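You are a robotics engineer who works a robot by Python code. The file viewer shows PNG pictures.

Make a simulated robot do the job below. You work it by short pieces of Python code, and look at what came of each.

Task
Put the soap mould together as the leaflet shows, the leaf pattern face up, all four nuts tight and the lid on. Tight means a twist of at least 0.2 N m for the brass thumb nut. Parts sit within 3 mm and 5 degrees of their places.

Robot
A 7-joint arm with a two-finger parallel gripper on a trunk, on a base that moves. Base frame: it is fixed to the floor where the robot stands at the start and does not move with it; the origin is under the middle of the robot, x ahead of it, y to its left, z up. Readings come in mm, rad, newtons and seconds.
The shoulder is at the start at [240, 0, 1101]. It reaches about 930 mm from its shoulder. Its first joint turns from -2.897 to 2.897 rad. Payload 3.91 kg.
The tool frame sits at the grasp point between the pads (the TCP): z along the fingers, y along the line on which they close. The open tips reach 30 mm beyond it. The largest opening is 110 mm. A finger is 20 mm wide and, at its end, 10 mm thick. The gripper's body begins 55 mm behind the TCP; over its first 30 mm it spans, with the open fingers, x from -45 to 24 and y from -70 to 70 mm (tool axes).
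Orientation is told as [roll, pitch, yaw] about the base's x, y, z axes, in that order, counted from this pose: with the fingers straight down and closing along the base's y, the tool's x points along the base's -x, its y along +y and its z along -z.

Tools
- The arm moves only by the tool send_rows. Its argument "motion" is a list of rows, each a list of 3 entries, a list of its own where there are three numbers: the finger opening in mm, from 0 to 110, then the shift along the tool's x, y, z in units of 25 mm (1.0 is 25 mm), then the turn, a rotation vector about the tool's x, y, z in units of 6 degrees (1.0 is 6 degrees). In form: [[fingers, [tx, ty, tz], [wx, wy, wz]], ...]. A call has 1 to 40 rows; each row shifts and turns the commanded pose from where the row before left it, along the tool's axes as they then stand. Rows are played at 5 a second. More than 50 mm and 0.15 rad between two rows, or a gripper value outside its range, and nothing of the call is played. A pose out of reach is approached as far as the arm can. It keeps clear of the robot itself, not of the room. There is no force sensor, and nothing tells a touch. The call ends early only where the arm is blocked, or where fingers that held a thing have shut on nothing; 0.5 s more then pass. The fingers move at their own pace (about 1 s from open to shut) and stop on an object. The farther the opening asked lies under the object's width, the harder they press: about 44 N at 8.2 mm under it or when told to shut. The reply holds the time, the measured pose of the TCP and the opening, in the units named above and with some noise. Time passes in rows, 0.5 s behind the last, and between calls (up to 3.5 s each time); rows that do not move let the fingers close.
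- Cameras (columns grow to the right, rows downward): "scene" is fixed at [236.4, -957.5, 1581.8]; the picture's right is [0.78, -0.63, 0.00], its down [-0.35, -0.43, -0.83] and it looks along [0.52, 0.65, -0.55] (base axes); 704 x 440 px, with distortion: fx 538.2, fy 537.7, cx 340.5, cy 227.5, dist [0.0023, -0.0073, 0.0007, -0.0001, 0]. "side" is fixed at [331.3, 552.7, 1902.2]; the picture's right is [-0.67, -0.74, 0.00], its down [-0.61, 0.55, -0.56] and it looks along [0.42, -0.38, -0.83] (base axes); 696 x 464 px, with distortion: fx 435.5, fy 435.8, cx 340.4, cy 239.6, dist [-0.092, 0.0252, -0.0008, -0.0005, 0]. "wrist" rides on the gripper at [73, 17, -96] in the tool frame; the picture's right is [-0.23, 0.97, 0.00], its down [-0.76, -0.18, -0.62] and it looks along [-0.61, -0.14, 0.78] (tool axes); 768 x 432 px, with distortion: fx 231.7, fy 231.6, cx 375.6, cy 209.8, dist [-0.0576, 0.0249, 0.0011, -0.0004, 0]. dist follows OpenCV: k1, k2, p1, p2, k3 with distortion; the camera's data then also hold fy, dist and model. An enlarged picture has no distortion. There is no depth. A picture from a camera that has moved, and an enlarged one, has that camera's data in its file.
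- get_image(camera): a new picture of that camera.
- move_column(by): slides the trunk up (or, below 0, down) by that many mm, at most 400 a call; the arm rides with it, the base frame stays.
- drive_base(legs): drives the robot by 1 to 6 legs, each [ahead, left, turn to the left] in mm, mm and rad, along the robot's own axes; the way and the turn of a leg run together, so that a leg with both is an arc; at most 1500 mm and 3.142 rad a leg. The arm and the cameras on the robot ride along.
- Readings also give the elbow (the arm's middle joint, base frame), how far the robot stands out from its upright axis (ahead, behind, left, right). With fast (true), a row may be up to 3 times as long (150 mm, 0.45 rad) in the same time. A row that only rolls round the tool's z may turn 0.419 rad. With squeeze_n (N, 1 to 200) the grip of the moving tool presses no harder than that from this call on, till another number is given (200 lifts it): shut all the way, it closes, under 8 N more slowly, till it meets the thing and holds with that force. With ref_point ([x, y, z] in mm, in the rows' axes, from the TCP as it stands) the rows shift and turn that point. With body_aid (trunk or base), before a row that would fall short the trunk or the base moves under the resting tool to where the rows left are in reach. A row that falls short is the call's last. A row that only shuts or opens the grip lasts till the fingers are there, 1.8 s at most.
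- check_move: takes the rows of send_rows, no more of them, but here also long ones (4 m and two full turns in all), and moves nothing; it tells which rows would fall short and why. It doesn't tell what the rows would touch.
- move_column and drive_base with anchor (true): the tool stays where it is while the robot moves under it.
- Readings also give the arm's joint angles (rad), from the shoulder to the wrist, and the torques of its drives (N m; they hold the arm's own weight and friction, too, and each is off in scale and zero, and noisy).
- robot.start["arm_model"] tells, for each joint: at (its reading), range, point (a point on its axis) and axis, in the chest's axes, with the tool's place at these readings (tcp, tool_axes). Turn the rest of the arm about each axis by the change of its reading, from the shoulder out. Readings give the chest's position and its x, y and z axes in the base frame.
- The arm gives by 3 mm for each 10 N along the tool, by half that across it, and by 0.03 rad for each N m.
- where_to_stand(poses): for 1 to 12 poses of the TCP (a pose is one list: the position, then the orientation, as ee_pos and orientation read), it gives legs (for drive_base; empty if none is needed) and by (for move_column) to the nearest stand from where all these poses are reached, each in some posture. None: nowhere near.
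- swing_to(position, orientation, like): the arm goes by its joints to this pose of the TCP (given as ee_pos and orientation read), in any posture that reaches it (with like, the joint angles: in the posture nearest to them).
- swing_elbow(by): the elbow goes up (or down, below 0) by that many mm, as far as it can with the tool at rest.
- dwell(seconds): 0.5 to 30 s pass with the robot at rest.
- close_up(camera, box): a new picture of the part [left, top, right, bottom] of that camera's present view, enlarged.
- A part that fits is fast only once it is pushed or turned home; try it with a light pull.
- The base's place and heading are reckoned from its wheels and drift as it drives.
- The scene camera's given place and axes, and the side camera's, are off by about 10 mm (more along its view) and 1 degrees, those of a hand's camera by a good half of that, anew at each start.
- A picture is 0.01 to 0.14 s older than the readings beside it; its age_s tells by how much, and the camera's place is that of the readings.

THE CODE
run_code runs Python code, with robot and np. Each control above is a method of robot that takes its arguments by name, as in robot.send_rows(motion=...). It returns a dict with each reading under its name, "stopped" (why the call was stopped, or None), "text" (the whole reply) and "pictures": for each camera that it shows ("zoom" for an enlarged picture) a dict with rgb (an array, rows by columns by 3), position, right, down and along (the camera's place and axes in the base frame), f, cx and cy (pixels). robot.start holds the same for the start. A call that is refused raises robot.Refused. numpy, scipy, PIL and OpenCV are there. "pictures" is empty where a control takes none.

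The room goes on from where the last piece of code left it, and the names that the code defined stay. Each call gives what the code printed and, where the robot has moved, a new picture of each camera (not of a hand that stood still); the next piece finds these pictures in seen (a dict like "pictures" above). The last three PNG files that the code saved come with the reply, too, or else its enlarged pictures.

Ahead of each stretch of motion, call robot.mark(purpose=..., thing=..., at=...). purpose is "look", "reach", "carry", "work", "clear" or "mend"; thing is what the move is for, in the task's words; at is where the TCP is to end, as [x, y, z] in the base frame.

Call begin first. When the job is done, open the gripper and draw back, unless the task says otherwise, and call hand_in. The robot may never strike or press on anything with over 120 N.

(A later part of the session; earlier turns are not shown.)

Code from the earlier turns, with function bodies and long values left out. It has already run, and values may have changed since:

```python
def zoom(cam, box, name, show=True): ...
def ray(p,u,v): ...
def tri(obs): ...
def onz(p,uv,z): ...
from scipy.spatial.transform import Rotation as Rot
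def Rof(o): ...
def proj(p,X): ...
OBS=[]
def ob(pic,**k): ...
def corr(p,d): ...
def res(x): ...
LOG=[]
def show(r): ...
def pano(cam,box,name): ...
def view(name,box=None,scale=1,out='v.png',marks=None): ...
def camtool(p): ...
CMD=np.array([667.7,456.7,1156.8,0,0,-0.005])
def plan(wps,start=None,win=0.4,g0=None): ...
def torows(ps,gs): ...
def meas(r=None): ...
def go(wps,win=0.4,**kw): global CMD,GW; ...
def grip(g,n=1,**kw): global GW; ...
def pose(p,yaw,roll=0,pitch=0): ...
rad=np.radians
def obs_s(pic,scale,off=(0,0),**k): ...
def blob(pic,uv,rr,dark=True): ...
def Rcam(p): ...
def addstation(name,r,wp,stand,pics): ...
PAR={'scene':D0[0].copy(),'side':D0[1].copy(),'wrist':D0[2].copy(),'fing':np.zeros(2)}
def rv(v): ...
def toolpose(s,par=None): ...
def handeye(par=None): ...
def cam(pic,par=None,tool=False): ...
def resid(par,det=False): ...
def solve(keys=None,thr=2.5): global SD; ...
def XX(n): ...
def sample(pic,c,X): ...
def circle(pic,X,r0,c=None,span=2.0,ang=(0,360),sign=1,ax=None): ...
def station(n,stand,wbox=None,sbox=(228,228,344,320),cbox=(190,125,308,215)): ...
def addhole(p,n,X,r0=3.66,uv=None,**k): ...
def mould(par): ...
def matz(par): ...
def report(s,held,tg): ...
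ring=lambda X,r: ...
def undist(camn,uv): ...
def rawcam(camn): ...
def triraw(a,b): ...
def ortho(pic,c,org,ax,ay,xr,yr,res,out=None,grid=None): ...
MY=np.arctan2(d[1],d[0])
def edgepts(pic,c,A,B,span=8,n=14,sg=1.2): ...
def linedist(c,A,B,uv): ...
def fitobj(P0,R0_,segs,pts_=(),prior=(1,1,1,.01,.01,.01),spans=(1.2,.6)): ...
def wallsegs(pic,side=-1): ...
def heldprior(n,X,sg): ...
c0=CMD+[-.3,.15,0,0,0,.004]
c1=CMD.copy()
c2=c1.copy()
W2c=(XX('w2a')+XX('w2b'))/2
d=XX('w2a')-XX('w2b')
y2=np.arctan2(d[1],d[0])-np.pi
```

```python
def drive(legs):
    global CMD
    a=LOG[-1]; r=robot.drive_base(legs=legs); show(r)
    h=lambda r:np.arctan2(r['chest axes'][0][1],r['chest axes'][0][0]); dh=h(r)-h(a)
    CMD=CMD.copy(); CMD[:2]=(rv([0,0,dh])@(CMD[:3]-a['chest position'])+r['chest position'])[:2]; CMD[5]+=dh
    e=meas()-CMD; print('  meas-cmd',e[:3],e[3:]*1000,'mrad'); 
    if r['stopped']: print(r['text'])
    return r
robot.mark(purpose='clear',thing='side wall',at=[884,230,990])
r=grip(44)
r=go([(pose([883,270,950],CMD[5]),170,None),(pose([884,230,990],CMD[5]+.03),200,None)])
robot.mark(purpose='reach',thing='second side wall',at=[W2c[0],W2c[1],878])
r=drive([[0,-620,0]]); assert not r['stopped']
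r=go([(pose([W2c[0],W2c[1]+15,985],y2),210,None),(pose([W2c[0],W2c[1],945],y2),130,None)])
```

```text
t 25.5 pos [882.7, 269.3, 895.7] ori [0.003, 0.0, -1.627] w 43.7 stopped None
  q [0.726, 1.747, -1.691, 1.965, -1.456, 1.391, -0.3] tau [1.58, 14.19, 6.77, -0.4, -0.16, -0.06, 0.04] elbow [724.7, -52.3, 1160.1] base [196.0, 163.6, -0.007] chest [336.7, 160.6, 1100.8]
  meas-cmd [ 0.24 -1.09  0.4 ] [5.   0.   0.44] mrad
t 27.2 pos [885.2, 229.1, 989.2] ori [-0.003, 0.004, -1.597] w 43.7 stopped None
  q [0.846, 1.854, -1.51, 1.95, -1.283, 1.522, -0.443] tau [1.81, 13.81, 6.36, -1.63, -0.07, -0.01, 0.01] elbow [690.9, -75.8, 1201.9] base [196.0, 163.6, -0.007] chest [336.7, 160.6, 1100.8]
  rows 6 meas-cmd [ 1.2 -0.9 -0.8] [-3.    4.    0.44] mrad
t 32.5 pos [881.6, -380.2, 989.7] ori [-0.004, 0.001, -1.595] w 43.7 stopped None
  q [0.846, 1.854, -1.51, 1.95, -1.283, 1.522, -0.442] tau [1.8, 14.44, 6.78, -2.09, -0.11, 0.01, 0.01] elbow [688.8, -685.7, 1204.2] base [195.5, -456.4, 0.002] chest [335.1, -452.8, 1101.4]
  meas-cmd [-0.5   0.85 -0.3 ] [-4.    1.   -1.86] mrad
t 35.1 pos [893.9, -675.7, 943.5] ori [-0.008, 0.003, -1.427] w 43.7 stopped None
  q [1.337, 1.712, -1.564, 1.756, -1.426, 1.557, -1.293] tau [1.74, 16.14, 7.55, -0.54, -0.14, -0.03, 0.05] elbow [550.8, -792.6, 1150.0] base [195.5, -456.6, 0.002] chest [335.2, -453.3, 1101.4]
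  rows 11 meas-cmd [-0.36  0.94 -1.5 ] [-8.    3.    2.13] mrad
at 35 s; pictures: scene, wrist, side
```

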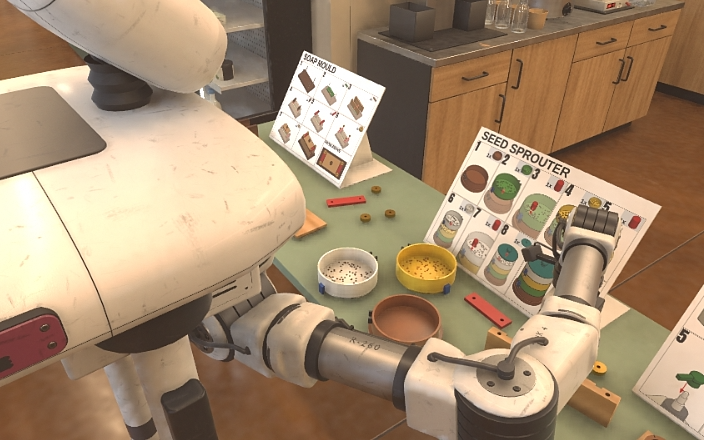

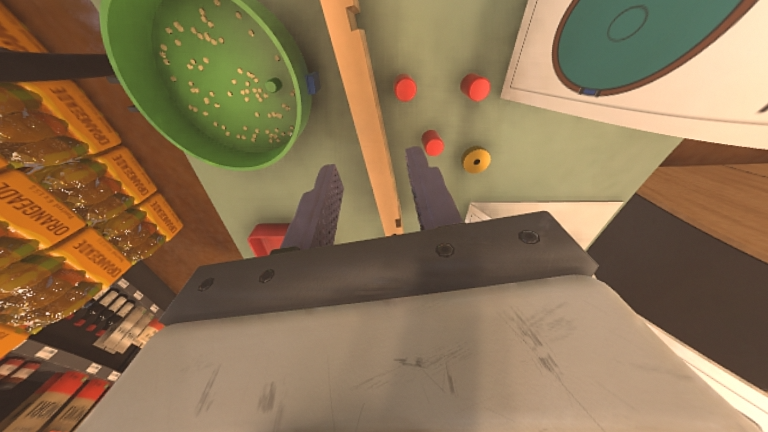

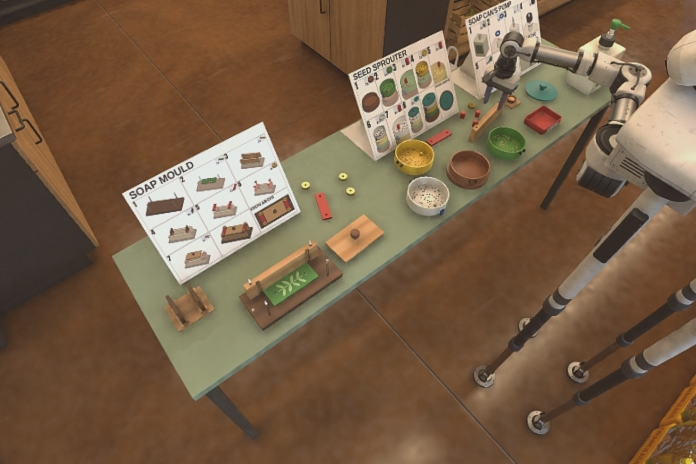

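```python
station('10',2,[300,0,500,245],sbox=None,cbox=None); PAR['O2']=np.zeros(3)
Pp,Rr=toolpose('10'); c=cam('W10')
u=XX('w2a')-XX('w2b'); u/=np.linalg.norm(u); v=np.array([u[1],-u[0],0])
_=ortho('W10',c,W2c,u,v,(-105,105),(-25,25),.15,'a.png',10)
view('W10',scale=.6,out='b.png',marks=proj(c,np.array([XX('n4'),XX('w2b')])))
```

```text
10 readings differ [-0.63 -1.03 -0.34] [-0.36  1.39 -0.89]
at 35 s; pictures: a.png, b.png
```

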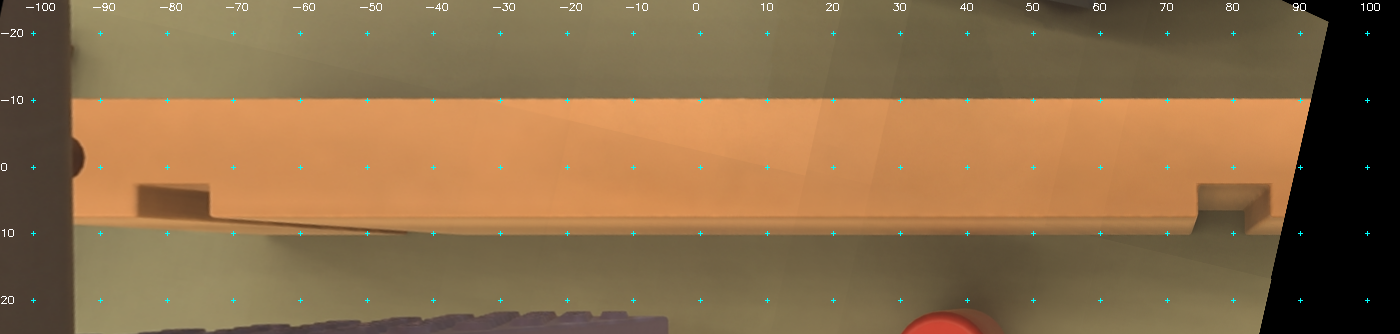

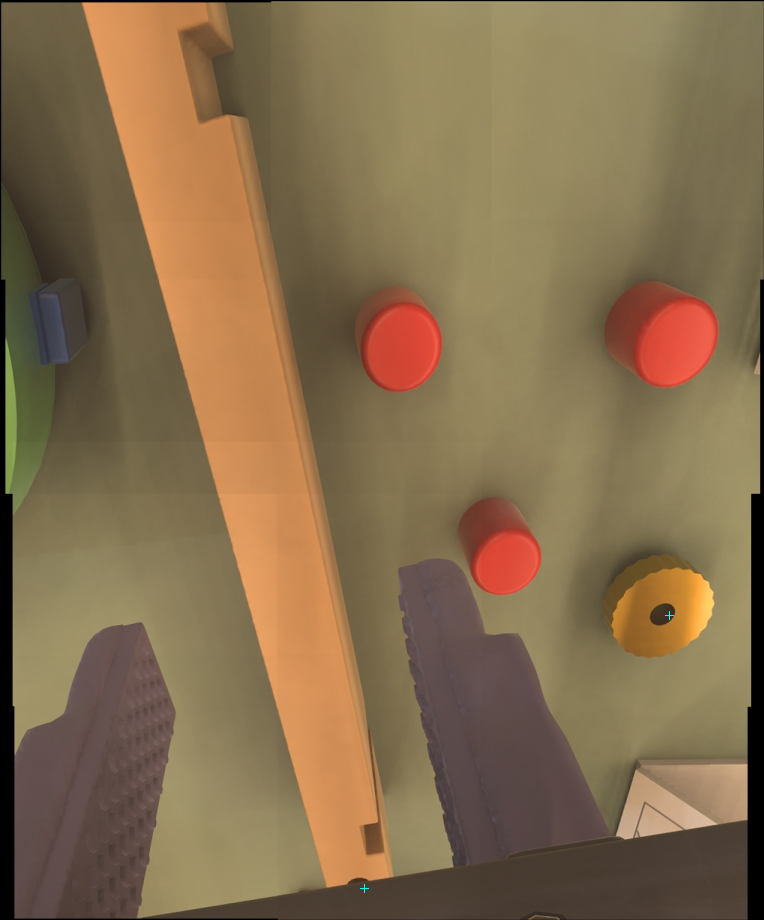

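```python
G=W2c+0.4*u-1.4*v
r=go([(pose([G[0],G[1]-.3,879],y2,roll=.004,pitch=-.002),110,None)])
r=grip(0); assert 14<r['gripper_width']<20
robot.mark(purpose='carry',thing='second side wall',at=[805,275,898])
r=go([(pose([G[0]-2,G[1],960],y2),160,None),(pose([835,-450,1010],MY-np.pi),210,None)])
```

```text
t 36.6 pos [889.8, -678.0, 878.8] ori [0.004, 0.002, -1.43] w 43.7 stopped None
  q [1.344, 1.632, -1.663, 1.782, -1.531, 1.463, -1.281] tau [1.83, 16.08, 7.07, -0.51, -0.1, -0.01, -0.04] elbow [548.3, -793.1, 1116.8] base [195.5, -456.6, 0.002] chest [335.1, -453.3, 1101.4]
  rows 6 meas-cmd [-3.02 -1.26 -0.2 ] [-0.    4.   -0.87] mrad
t 38.0 pos [889.9, -678.1, 878.7] ori [0.004, 0.002, -1.427] w 17.6 stopped None
  q [1.344, 1.632, -1.663, 1.782, -1.531, 1.463, -1.281] tau [1.12, 16.48, 7.22, -0.5, -0.06, -0.06, 0.04] elbow [548.3, -793.1, 1116.8] base [195.5, -456.6, 0.002] chest [335.1, -453.3, 1101.4]
  meas-cmd [-2.92 -1.36 -0.3 ] [-0.    4.    2.13] mrad
t 40.7 pos [834.9, -451.7, 1009.5] ori [-0.005, 0.002, -1.638] w 17.6 stopped None
  q [1.105, 1.887, -1.422, 2.11, -1.22, 1.532, -0.482] tau [1.93, 12.69, 6.83, -2.53, -0.06, 0.04, -0.06] elbow [620.8, -740.7, 1217.5] base [195.5, -456.6, 0.002] chest [334.8, -452.0, 1100.8]
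  rows 11 meas-cmd [-0.1 -1.7 -0.5] [-5.    2.   -6.56] mrad
at 41 s; pictures: scene, wrist, side
```

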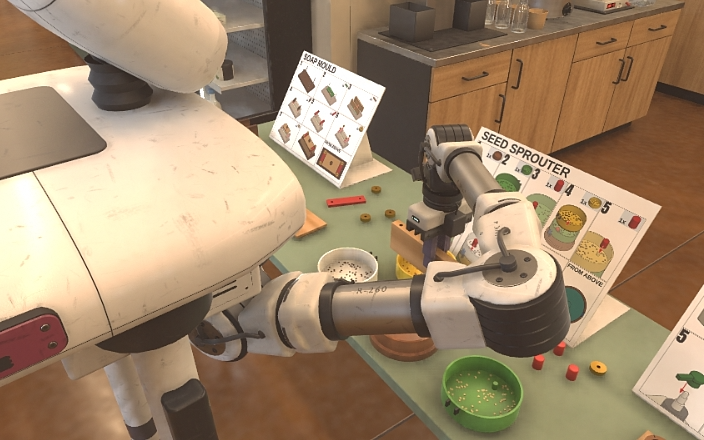

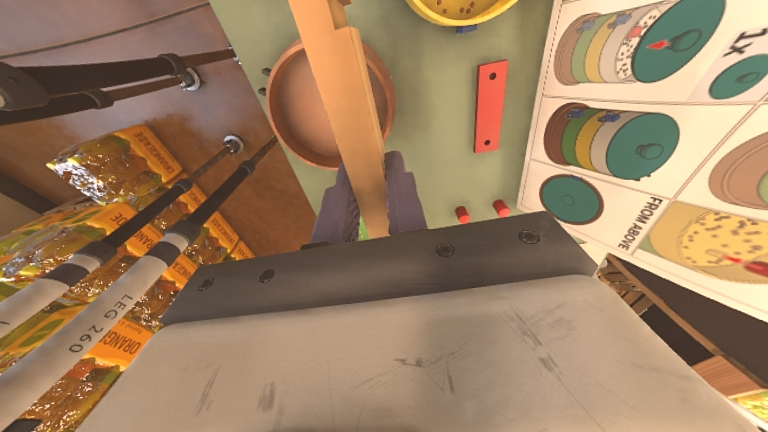

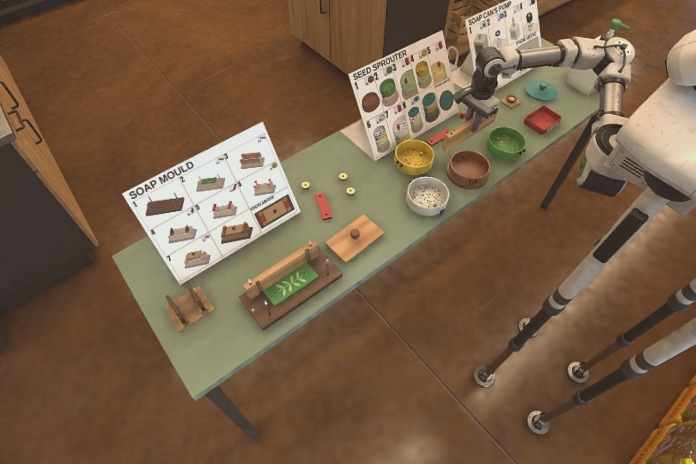

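```python
r=drive([[0,660,0]]); assert not r['stopped']
T=(XX('Bt')+XX('Dt'))/2
r=go([(pose([T[0],T[1],1000],MY-np.pi),130,None),(pose([T[0],T[1],984],MY-np.pi),50,None)])
```

```text
t 46.4 pos [833.9, 213.9, 1009.6] ori [-0.007, 0.001, -1.634] w 17.6 stopped None
  q [1.105, 1.885, -1.424, 2.11, -1.22, 1.532, -0.482] tau [2.14, 12.31, 7.08, -2.31, -0.06, -0.07, -0.02] elbow [619.9, -75.3, 1216.9] base [193.8, 207.8, 0.003] chest [334.3, 210.0, 1100.4]
  meas-cmd [-0.59 -0.15 -0.4 ] [-7.    1.   -6.66] mrad
t 48.2 pos [803.5, 275.5, 983.1] ori [-0.007, 0.0, -1.632] w 17.6 stopped None
  q [0.983, 1.894, -1.47, 2.21, -1.244, 1.457, -0.281] tau [1.31, 12.49, 6.39, -2.49, -0.15, 0.01, 0.07] elbow [650.4, -51.5, 1218.6] base [193.8, 208.0, 0.003] chest [334.3, 210.5, 1100.4]
  rows 7 meas-cmd [-1.28  0.82 -0.9 ] [-7.    0.   -0.56] mrad
at 48 s; pictures: scene, wrist, side
```

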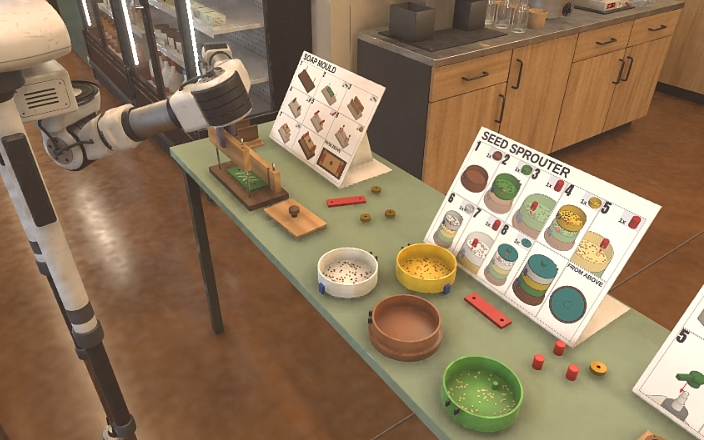

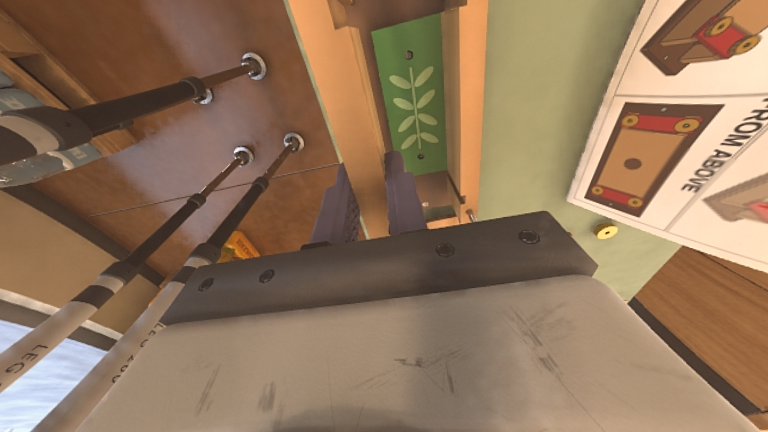

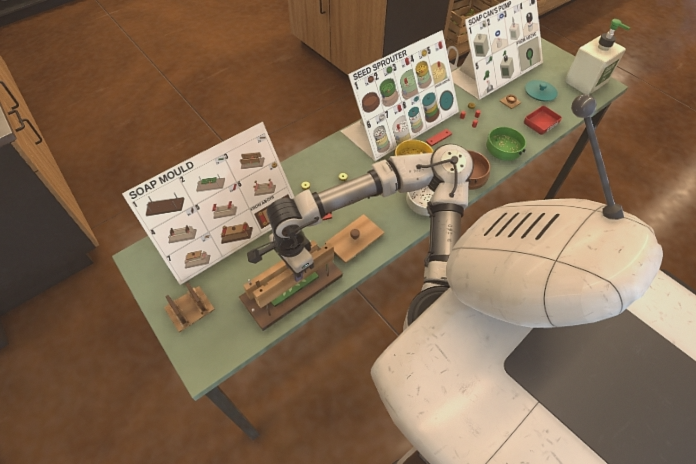

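```python
station('11',3,[270,0,520,245],sbox=(230,228,346,322),cbox=(180,105,298,205)); PAR['O3']=np.zeros(3)
Pw,Rw=fitobj([1,0,0],np.eye(3),wallsegs('W11',1),prior=(2,1,.7,.005,.005,.01),spans=(2,1,.6)); print(Pw,Rot.from_matrix(Rw).as_rotvec()*1000)
Pp,Rr=toolpose('11'); pp=np.array([Pp+Rr@(Pw+Rw@[s*97,0,0]) for s in (1,-1)]+[XX(n) for n in ['M1','M2','At','Bt','Ct','Dt']])
view('W11',scale=.6,out='a.png',marks=proj(cam('W11'),pp)); view('S11',scale=1.3,out='b.png',marks=proj(cam('S11'),pp)); view('C11',scale=1.3,out='c.png',marks=proj(cam('C11'),pp))
```

```text
11 readings differ [-1.1  -0.59  0.03] [ 2.24 -1.6   0.89]
  edge res px [0.4, 0.8, 0.1, 0.1, -0.8, -0.4] []
[ 0.41 -0.11 -0.38] [ 2.56 -7.11 -2.68]
at 48 s; pictures: a.png, b.png, c.png
```

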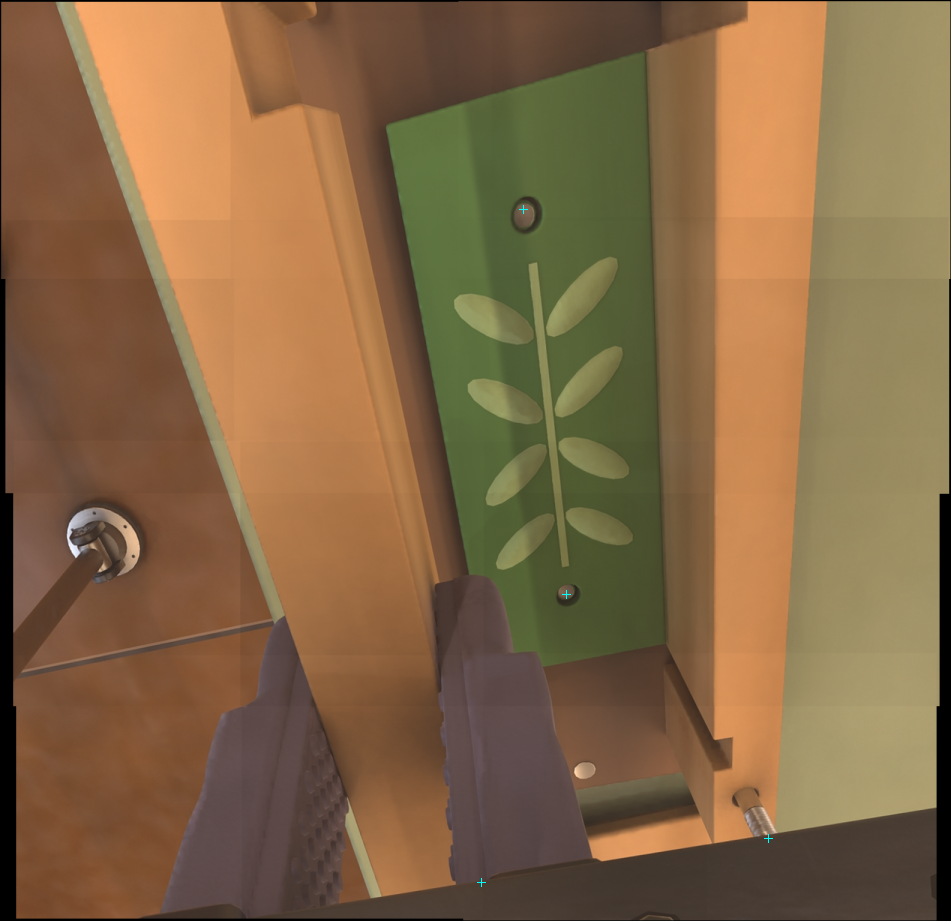

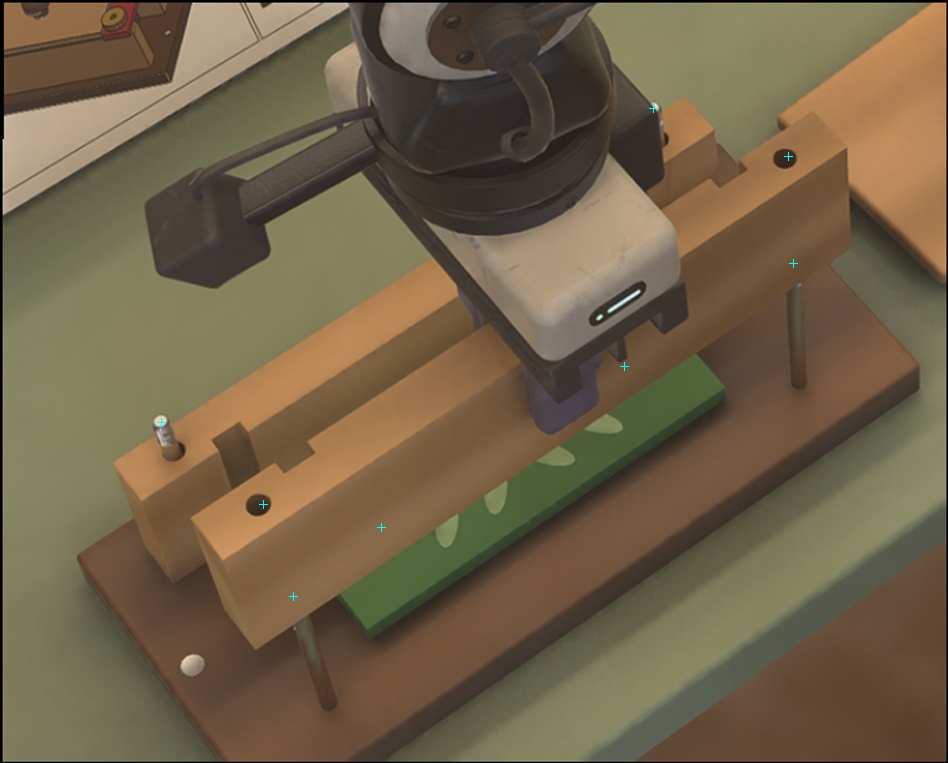

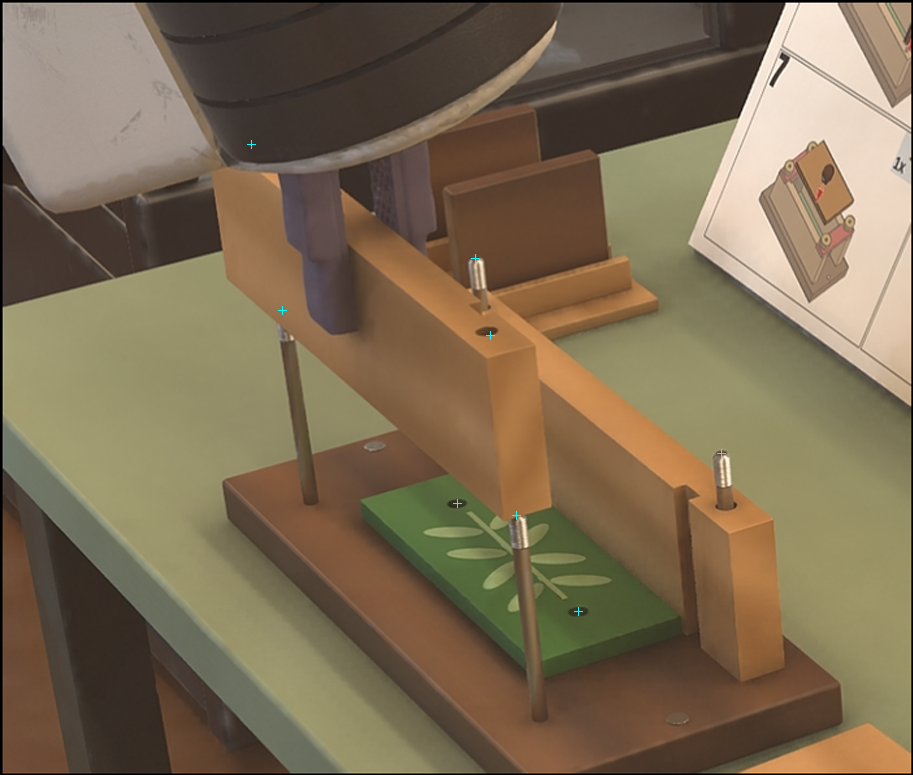

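```python
addhole('S11','h2a',pp[0],uv=(258.5/1.3,504.5/1.3));addhole('S11','h2b',pp[1],uv=(784.5/1.3,158.5/1.3));addhole('C11','h2b',pp[1],uv=(486.5/1.3,331/1.3))
addhole('W11','M1',XX('M1'),uv=(526.5/.6,214.5/.6),span=.6); addhole('W11','M2',XX('M2'),uv=(568/.6,595/.6),span=.6)
addhole('S8','M1',XX('M1'),uv=(444/1.3,594/1.3),span=.6); addhole('S8','M2',XX('M2'),uv=(686/1.3,433/1.3),span=.6)
addhole('S9','M1',XX('M1'),uv=(419/1.3,552.5/1.3),span=.6); addhole('S9','M2',XX('M2'),uv=(661/1.3,392/1.3),span=.6)
OBS[:]=[o for o in OBS if not(o[0]=='S8' and o[1] in('M1','M2')) and not (o[0]=='S6')]
heldprior('h2a',Pw+Rw@[97,0,0],[.2,.2,.4]); heldprior('h2b',Pw+Rw@[-97,0,0],[.2,.4,.8])
solve(); sh,dy=report('11',['h2a','h2b'],['Bt','Dt']); print(PAR['O3']*[1,1,1000])
Pp,Rr=toolpose('11'); print('wall down axis',Rr@Rw@[0,0,64])
h=8.95; cs,cc=cam('S11'),cam('C11'); O={(p,n):uv for p,n,uv in OBS}
segs=[('S11',cs,[95,-h,60],[30,-h,60]),('S11',cs,[-85,-h,60],[-30,-h,60]),('S11',cs,[100,-h,0],[30,-h,0]),('S11',cs,[-100,-h,0],[-60,-h,0]),('C11',cc,[-90,-h,60],[80,-h,60]),('C11',cc,[-100,-h,0],[-30,-h,0]),('C11',cc,[-70,h,0],[-20,h,0])]
segs+=[(p,cam(p),A,B) for p,_,A,B in wallsegs('W11',1)]
Po,Ro=fitobj(Pp+Rr@Pw,Rr@Rw,segs,[(cs,[97,0,0],O['S11','h2a']),(cs,[-97,0,0],O['S11','h2b']),(cc,[-97,0,0],O['C11','h2b'])])
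for s,n in((1,'Bt'),(-1,'Dt')): print(n,XX(n)-(Po+Ro@[s*97,0,60]),XX(n)-(Po+Ro@[s*97,0,0]))
```

```text
S11 h2a r 3.68 e 0.042 shift [0.21 0.11 0.  ]
S11 h2b r 3.66 e 0.043 shift [ 0.16 -0.04  0.  ]
C11 h2b r 3.59 e 0.091 shift [0.03 0.29 0.  ]
W11 M1 r 3.7 e 0.037 shift [-0.08 -0.09  0.  ]
W11 M2 r 3.72 e 0.047 shift [-0.05  0.09  0.  ]
S8 M1 r 3.76 e 0.089 shift [0.16 0.19 0.  ]
S8 M2 r 3.86 e 0.112 shift [-0.03  0.35  0.  ]
S9 M1 r 3.7 e 0.041 shift [0.17 0.12 0.  ]
S9 M2 r 3.74 e 0.059 shift [0.26 0.06 0.  ]
chi2 126.3 n 546 p 251
  big W4 Bb [8.36 2.45]
handeye [  70.66   17.84 -103.42] [ 0.04  0.23 -0.36] T [-0.    0.01  0.85  1.23  0.2   0.01]
tool [802.89 276.81 983.96] [   -6.55     2.38 -1631.03] cmd [804.78 274.68 984.  ] [    0.       0.   -1631.44]
h2a [97.28 -0.29  0.06] [808.45 373.94 984.13] target-held [  2.19  -2.45 -66.93]
h2b [-96.59   0.    -1.09] [797.08 180.39 984.82] target-held [  1.8   -2.62 -67.75]
shift [  2.    -2.53 -67.34] dyaw mrad -1.9712455076262487
[-0.06  1.62  0.52]
wall down axis [ -0.6   -0.27 -64.  ]
  edge res px [-0.5, 0.3, 0.0, 0.0, 0.2, -0.2, -0.2, 0.8, 0.5, -0.0, 0.1, -1.0, -0.2] [[-0.6, 0.3], [-0.4, -0.1], [0.4, 0.2]]
Bt [ 2.77 -2.6  -7.32] [  2.23  -2.62 -67.32]
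Dt [ 2.18 -2.63 -7.62] [  1.64  -2.65 -67.62]
at 48 s; pictures: none, as the robot has not moved
```

```python
r=go([(CMD+[2.1,-2.6,-4,.003,0,-.002],20,None)],win=.2)
def wallcheck(n,sbox=(230,228,346,322),cbox=(180,105,298,205)):
    station(n,3,[270,0,520,245],sbox=sbox,cbox=cbox)
    Pp,Rr=toolpose(n); pp=np.array([Pp+Rr@PAR['H'+k] for k in ('h2a','h2b')])
    addhole('S'+n,'h2a',pp[0],span=2);addhole('S'+n,'h2b',pp[1],span=2)
    solve(['T'+n]); Pp,Rr=toolpose(n); pp=np.array([Pp+Rr@PAR['H'+k] for k in ('h2a','h2b')])
    addhole('C'+n,'h2b',pp[1],span=2.2); solve(['T'+n])
    addhole('W'+n,'M1',XX('M1'),span=.7); addhole('W'+n,'M2',XX('M2'),span=.7); solve(['T'+n]); report(n,['h2a','h2b'],['Bt','Dt'])
    Pp,Rr=toolpose(n); cs,cc=cam('S'+n),cam('C'+n); O={(p,k):uv for p,k,uv in OBS}
    sg=[(p[0]+n,cam(p[0]+n),A,B) for p,_,A,B in segs]
    Po,Ro=fitobj(Pp+Rr@Pw,Rr@Rw,sg,[(cs,[97,0,0],O['S'+n,'h2a']),(cs,[-97,0,0],O['S'+n,'h2b']),(cc,[-97,0,0],O['C'+n,'h2b'])])
    for s,k in((1,'Bt'),(-1,'Dt')): print(k,XX(k)-(Po+Ro@[s*97,0,60]),XX(k)-(Po+Ro@[s*97,0,0]))
```

```text
t 49.1 pos [806.9, 272.3, 980.0] ori [-0.006, 0.001, -1.643] w 17.6 stopped None
  q [0.986, 1.89, -1.48, 2.206, -1.255, 1.452, -0.281] tau [2.16, 12.3, 6.9, -2.65, -0.05, 0.12, -0.04] elbow [655.2, -54.8, 1215.8] base [193.8, 208.0, 0.003] chest [334.3, 210.5, 1100.4]
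  rows 3 meas-cmd [0.02 0.22 0.  ] [-9.    1.   -9.56] mrad
at 49 s; pictures: scene, wrist, side
```

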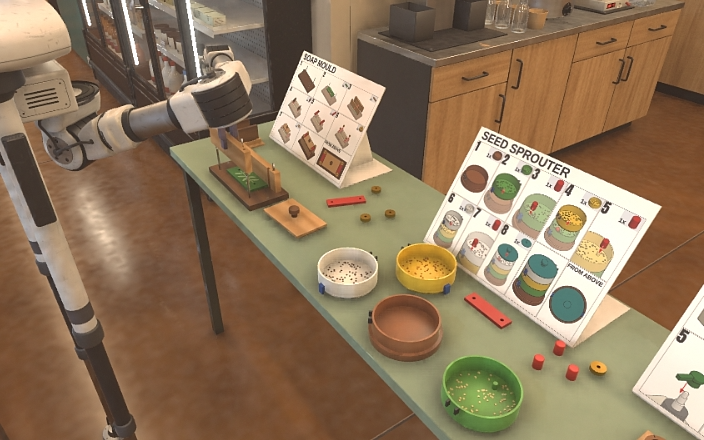

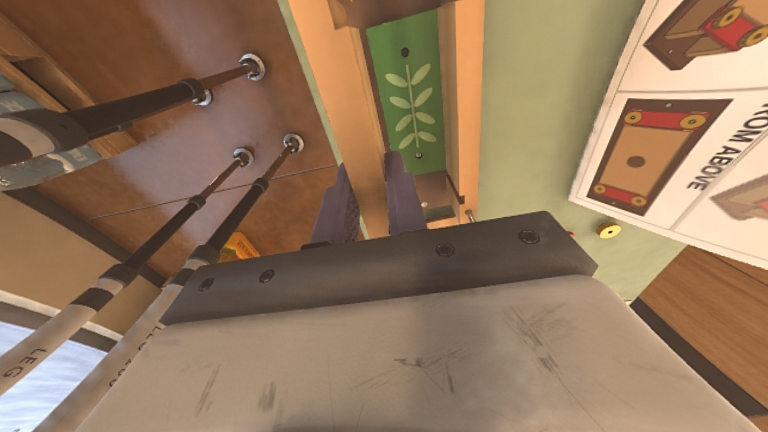

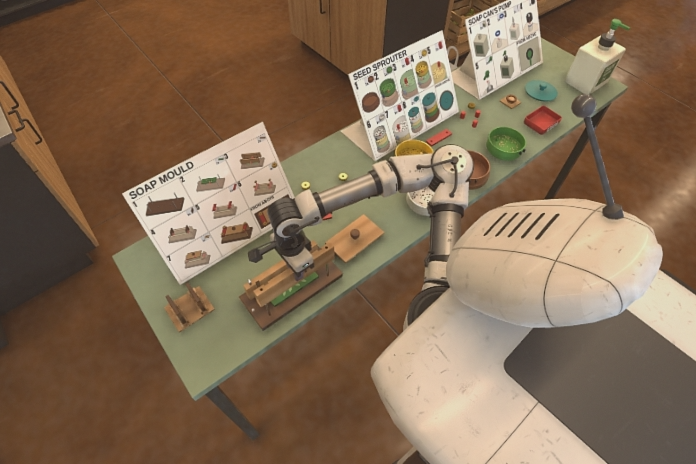

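```python
wallcheck('12')
```

```text
12 readings differ [-1.06 -0.29 -0.57] [0.04 0.03 1.98]
S12 h2a r 3.66 e 0.043 shift [-0.73 -0.    0.  ]
S12 h2b r 3.65 e 0.042 shift [-0.74  0.16  0.  ]
chi2 127.2 n 556 p 6
  big W4 Bb [8.36 2.45]
C12 h2b r 3.56 e 0.073 shift [0.34 1.   0.  ]
chi2 127.8 n 558 p 6
  big W4 Bb [8.36 2.45]
W12 M1 r 3.72 e 0.044 shift [ 0.11 -0.45  0.  ]
W12 M2 r 3.74 e 0.041 shift [-0.04 -0.31  0.  ]
chi2 130.7 n 562 p 6
  big W4 Bb [8.36 2.45]
handeye [  70.66   17.84 -103.42] [ 0.04  0.23 -0.36] T [-0.74  0.21  0.17  1.44 -0.1   1.  ]
tool [805.56 273.97 979.88] [   -6.02     2.46 -1640.5 ] cmd [806.88 272.08 980.  ] [    3.       0.   -1633.44]
h2a [97.28 -0.29  0.06] [812.05 371.04 980.06] target-held [ -1.4    0.45 -62.85]
h2b [-96.59   0.    -1.09] [798.84 177.61 980.73] target-held [  0.04   0.17 -63.67]
shift [ -0.68   0.31 -63.26] dyaw mrad 7.501917143463751
  edge res px [-0.2, 0.2, -0.0, -0.3, 0.5, -0.0, -0.0, 0.6, 0.5, -0.4, 0.2, -1.0, -0.0] [[-0.8, 0.3], [-0.5, -0.1], [0.1, 0.2]]
Bt [-0.88  0.38 -3.02] [ -1.35   0.28 -63.02]
Dt [ 0.36  0.23 -3.57] [ -0.1    0.13 -63.57]
at 49 s; pictures: 208_zoom.png, 209_zoom.png, 210_zoom.png
```

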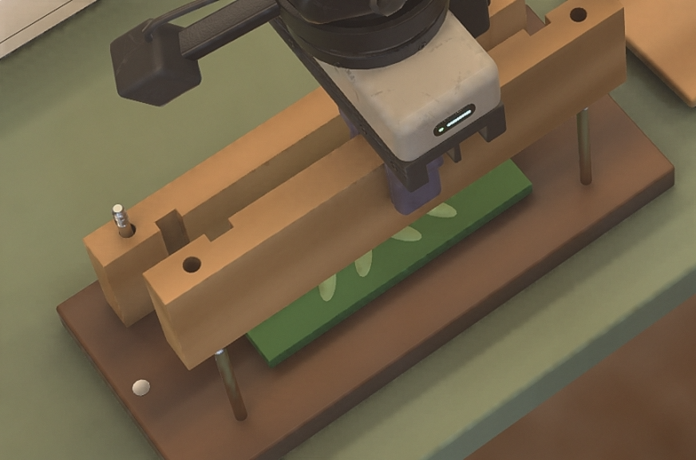

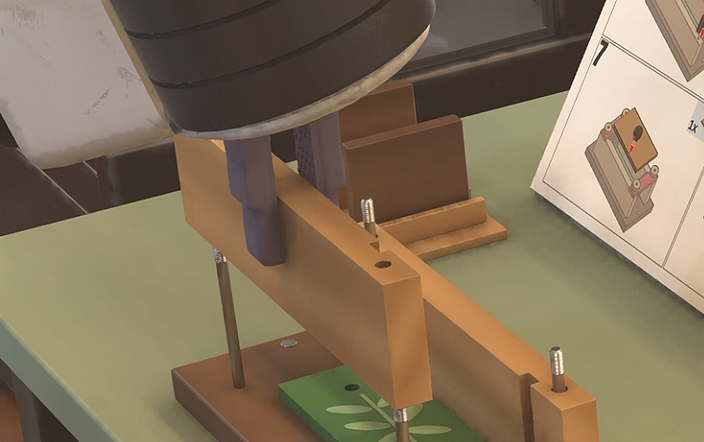

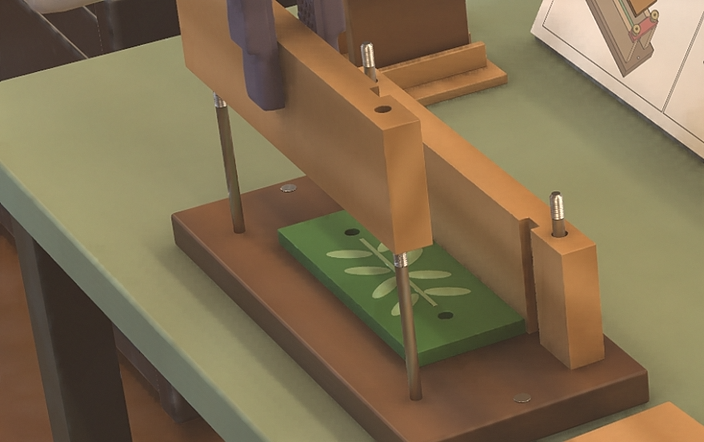

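```python
c0=CMD+[-.3,.3,0,0,0,.005]
r=go([(c0+[0,0,-1.5,0,0,0],15,None),(c0+[0,0,-11,0,0,0],30,None)],win=.2)
if (meas()-CMD)[2]<2.2:
    c1=CMD.copy(); c1[2]=903; c1[0]-=.2; c2=c1.copy(); c2[2]=894.8
    r=go([(c1,70,None),(c2,25,None)],win=.3)
```

```text
t 50.3 pos [806.6, 272.6, 969.2] ori [-0.005, 0.002, -1.635] w 17.6 stopped None
  q [0.983, 1.878, -1.504, 2.215, -1.279, 1.438, -0.281] tau [1.91, 12.27, 6.53, -1.69, 0.07, 0.11, -0.07] elbow [656.2, -53.9, 1212.6] base [193.8, 208.0, 0.003] chest [334.4, 210.5, 1100.4]
  rows 4 meas-cmd [0.02 0.22 0.2 ] [-8.    2.   -6.56] mrad
t 52.0 pos [805.9, 273.1, 895.4] ori [-0.003, 0.003, -1.633] w 17.6 stopped None
  q [0.946, 1.801, -1.682, 2.241, -1.454, 1.34, -0.236] tau [0.64, 12.82, 4.62, 0.28, 0.41, 0.26, 0.17] elbow [670.8, -52.4, 1180.7] base [193.8, 208.0, 0.003] chest [334.2, 210.5, 1100.5]
  rows 8 meas-cmd [-0.48  0.72  0.6 ] [-6.    3.   -4.56] mrad
at 52 s; pictures: scene, wrist, side
```

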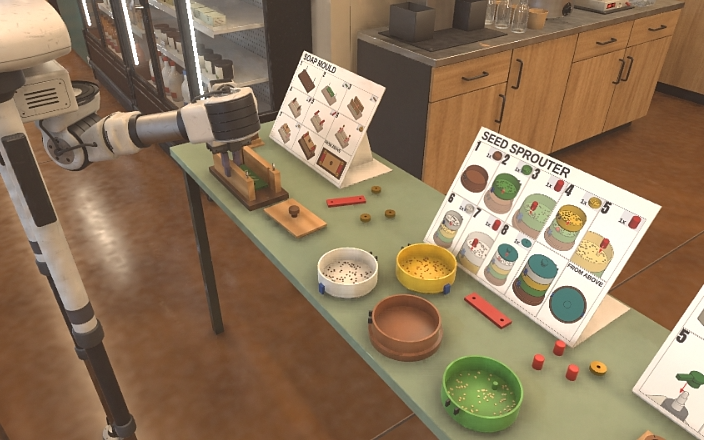

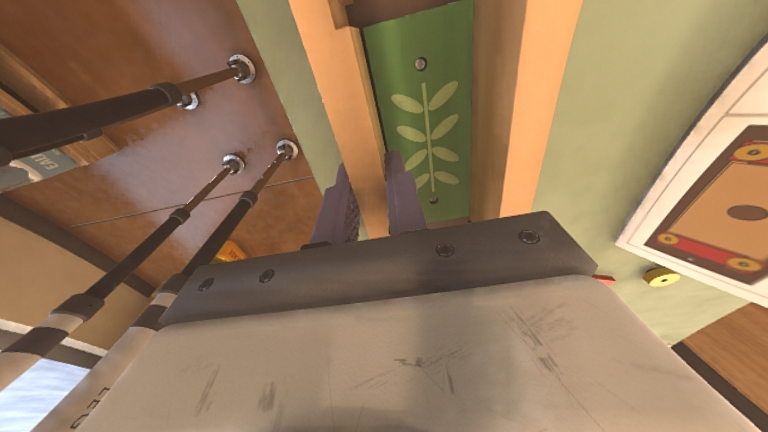

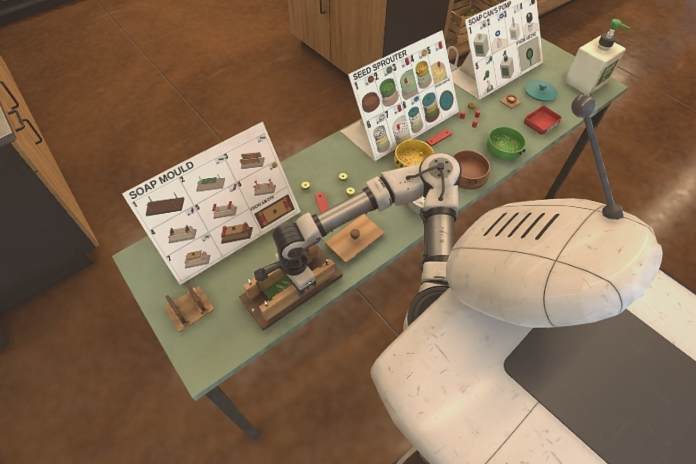

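```python
station('13',3,[380,0,620,230],sbox=(228,228,344,325),cbox=(190,110,308,215))
view('W13',scale=.6,out='a.png'); view('S13',scale=1.3,out='b.png'); view('C13',scale=1.3,out='c.png')
c=cam('W2')
for n,uv in dict(E1nn=(396,336),E1fn=(896,280),E1n=(379,403),E1f=(866,348),E2nn=(270,697),E2fn=(661,661),E2n=(259,737),E2f=(641,704)).items(): print(n,onz(c,np.array(uv)/.7+[1200,100],884.3))
```

```text
13 readings differ [-1.9  -0.3  -0.24] [-3.39 -0.56 -0.94]
E1nn [947.51 560.44 884.3 ]
E1fn [1013.6   556.56  884.3 ]
E1n [947.89 551.12 884.3 ]
E1f [1014.8   547.57  884.3 ]
E2nn [943.87 500.43 884.3 ]
E2fn [1010.18  496.82  884.3 ]
E2n [943.89 491.66 884.3 ]
E2f [1010.84  487.77  884.3 ]
at 52 s; pictures: a.png, b.png, c.png
```

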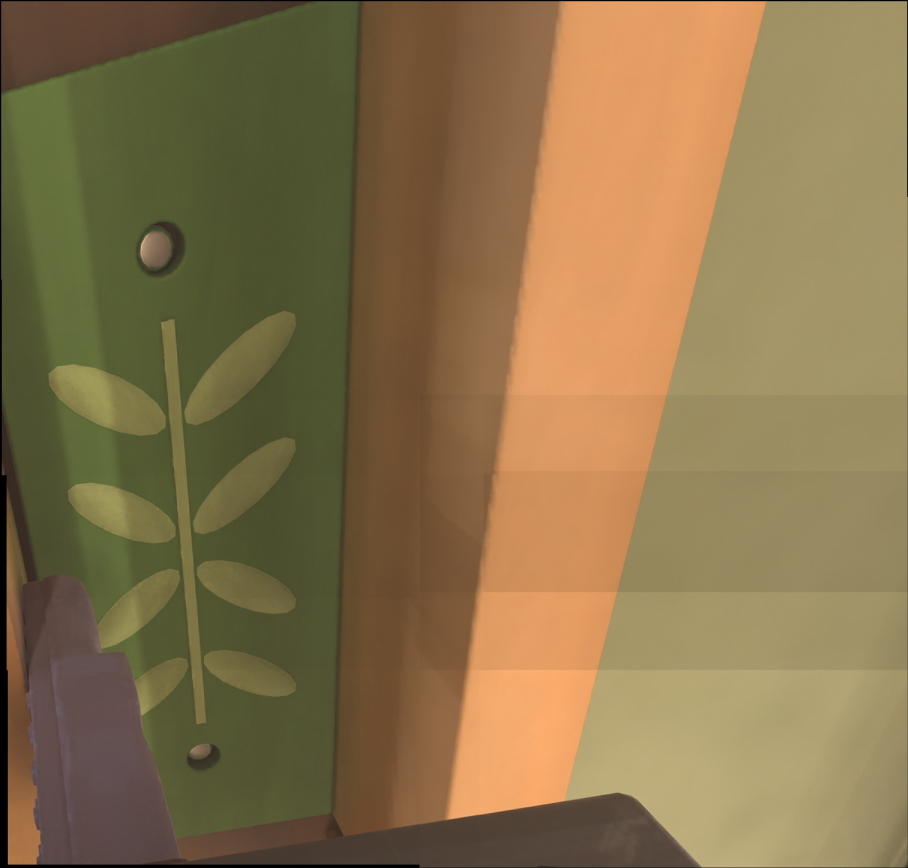

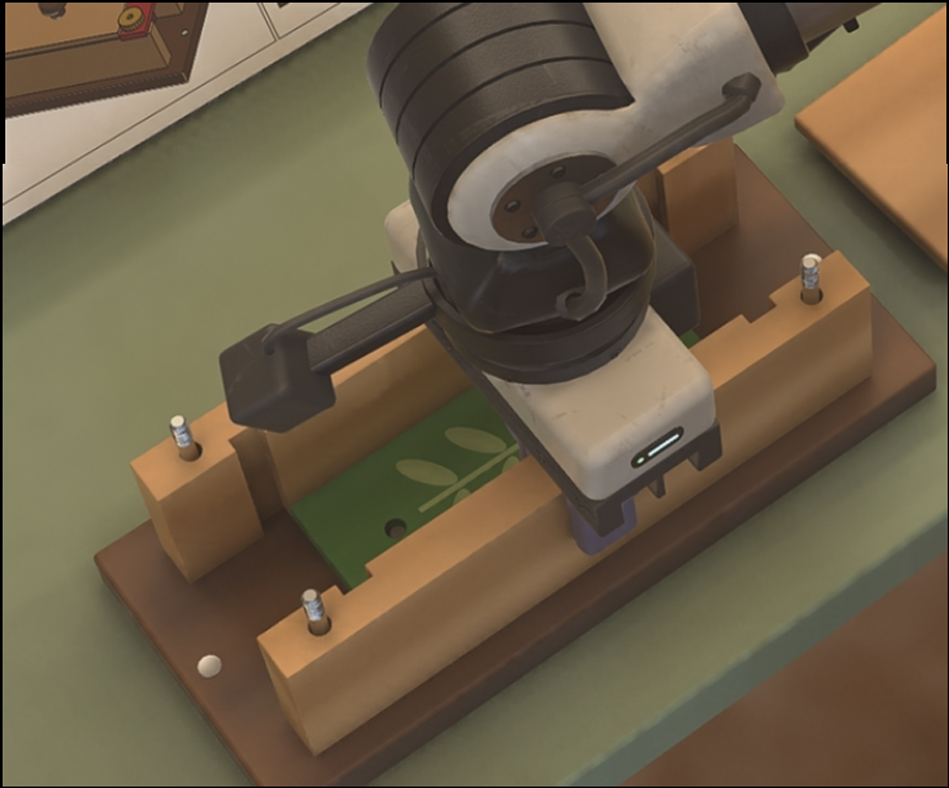

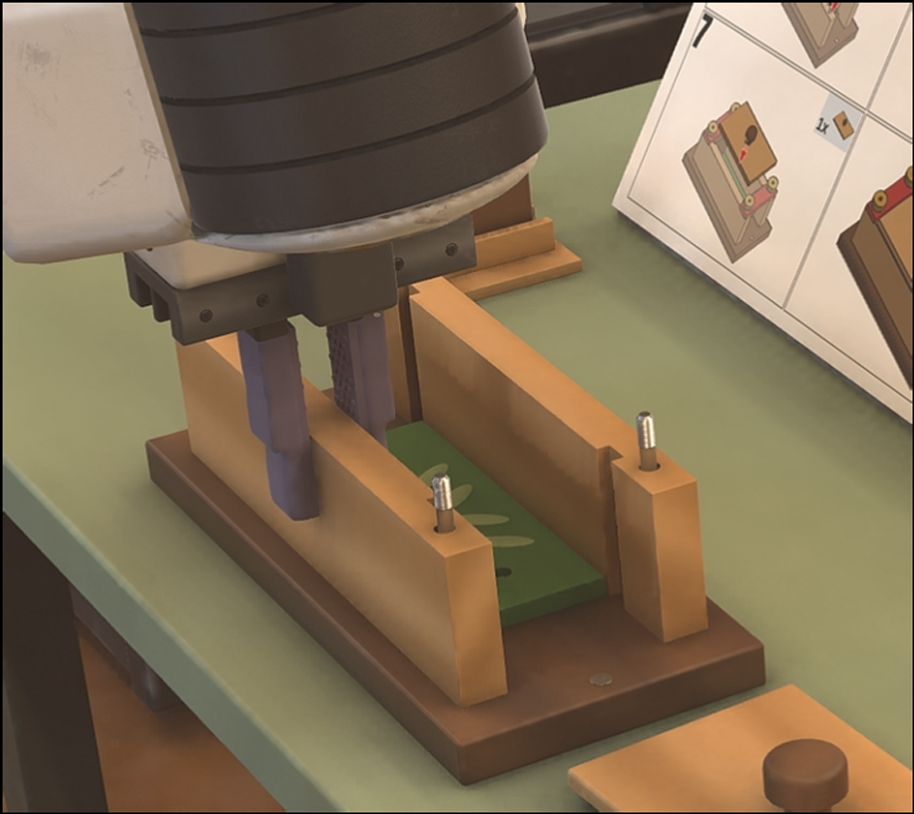

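```python
addhole('W13','M1',XX('M1'),uv=(160.5/.6,249/.6),span=.5); addhole('W13','M2',XX('M2'),uv=(203.5/.6,756/.6),span=.6)
solve(); print(PAR['O3']*[1,1,1000],PAR['T13'][:3])
def w2o(X,yaw,stand):
    o=PAR.get('O%d'%stand,np.zeros(3)); c=np.array([850,270,0.])
    return pose(rv([0,0,-o[2]])@(np.array(X,float)-c-[o[0],o[1],0])+c,yaw-o[2])
def up(p,dz): return p+[0,0,dz,0,0,0]
def atz(p,z): q=np.array(p,float); q[2]=z; return q
E2=np.array([977.2,494.3,884.3]); E1=np.array([980.9,554.0,884.3]); ye=rad(-3.2)
g=w2o(E2,ye,3)
robot.mark(purpose='clear',thing='second side wall',at=[810,280,965])
r=grip(38)
robot.mark(purpose='reach',thing='end plate',at=[g[0],g[1],888])
r=go([(atz(CMD,962),170,None),(atz(g,968),200,None),(atz(g,932),120,None)])
```

```text
W13 M1 r 3.73 e 0.037 shift [-0.05 -0.04  0.  ]
W13 M2 r 3.88 e 0.086 shift [-0.2  0.1  0. ]
chi2 131.7 n 572 p 263
  big W4 Bb [8.47 2.57]
[-0.44  1.75  1.36] [-0.05 -0.01  0.97]
t 52.8 pos [804.6, 273.7, 892.9] ori [-0.003, 0.003, -1.633] w 37.6 stopped None
  q [0.946, 1.799, -1.686, 2.244, -1.459, 1.339, -0.232] tau [1.52, 12.48, 6.43, -0.62, -0.2, -0.03, 0.03] elbow [670.4, -52.4, 1177.0] base [193.8, 208.0, 0.003] chest [334.1, 210.5, 1100.4]
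  meas-cmd [-1.78  1.32 -1.9 ] [-6.    3.   -4.56] mrad
t 56.6 pos [978.9, 491.9, 930.6] ori [0.001, 0.007, -0.059] w 37.6 stopped None
  q [0.183, 1.684, -1.625, 1.309, -1.44, 1.552, -1.957] tau [2.04, 19.83, 6.9, -0.45, -0.09, -0.06, 0.01] elbow [794.6, 182.3, 1139.7] base [193.8, 208.0, 0.003] chest [334.2, 210.5, 1100.4]
  rows 17 meas-cmd [ 0.96 -0.48 -1.4 ] [ 1.    7.   -1.79] mrad
at 57 s; pictures: scene, wrist, side
```

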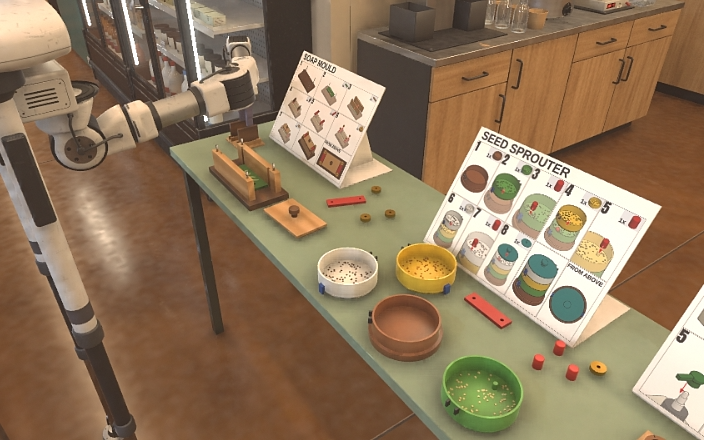

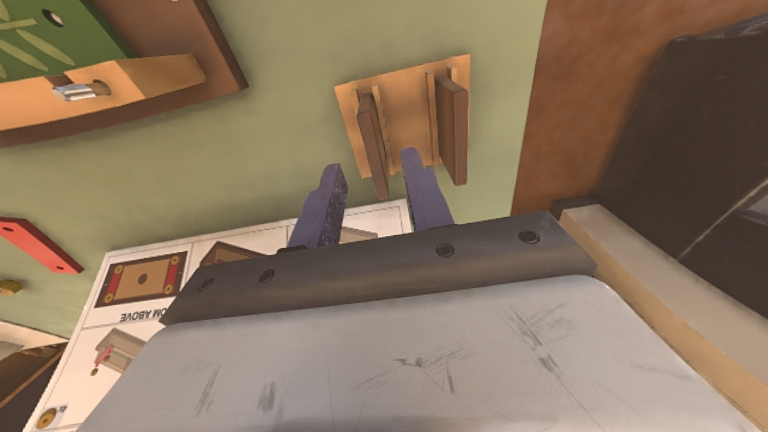

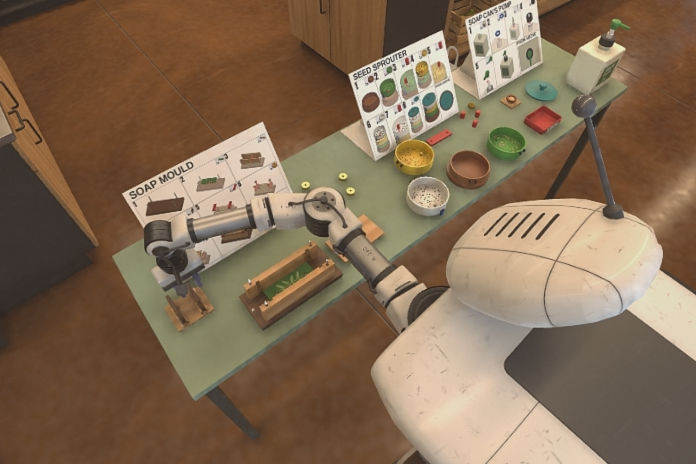

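```python
station('14',3,[300,60,520,235],sbox=None,cbox=None)
c=cam('W14'); ue=np.array([np.cos(ye),np.sin(ye),0]); ve=np.array([-ue[1],ue[0],0])
_=ortho('W14',c,E2,ve,ue,(-15,75),(-45,45),.1,'a.png',5)
view('W14',scale=.6,out='b.png')
```

```text
14 readings differ [-1.39 -0.43  0.34] [-1.88 -1.79  1.36]
at 57 s; pictures: a.png, b.png
```

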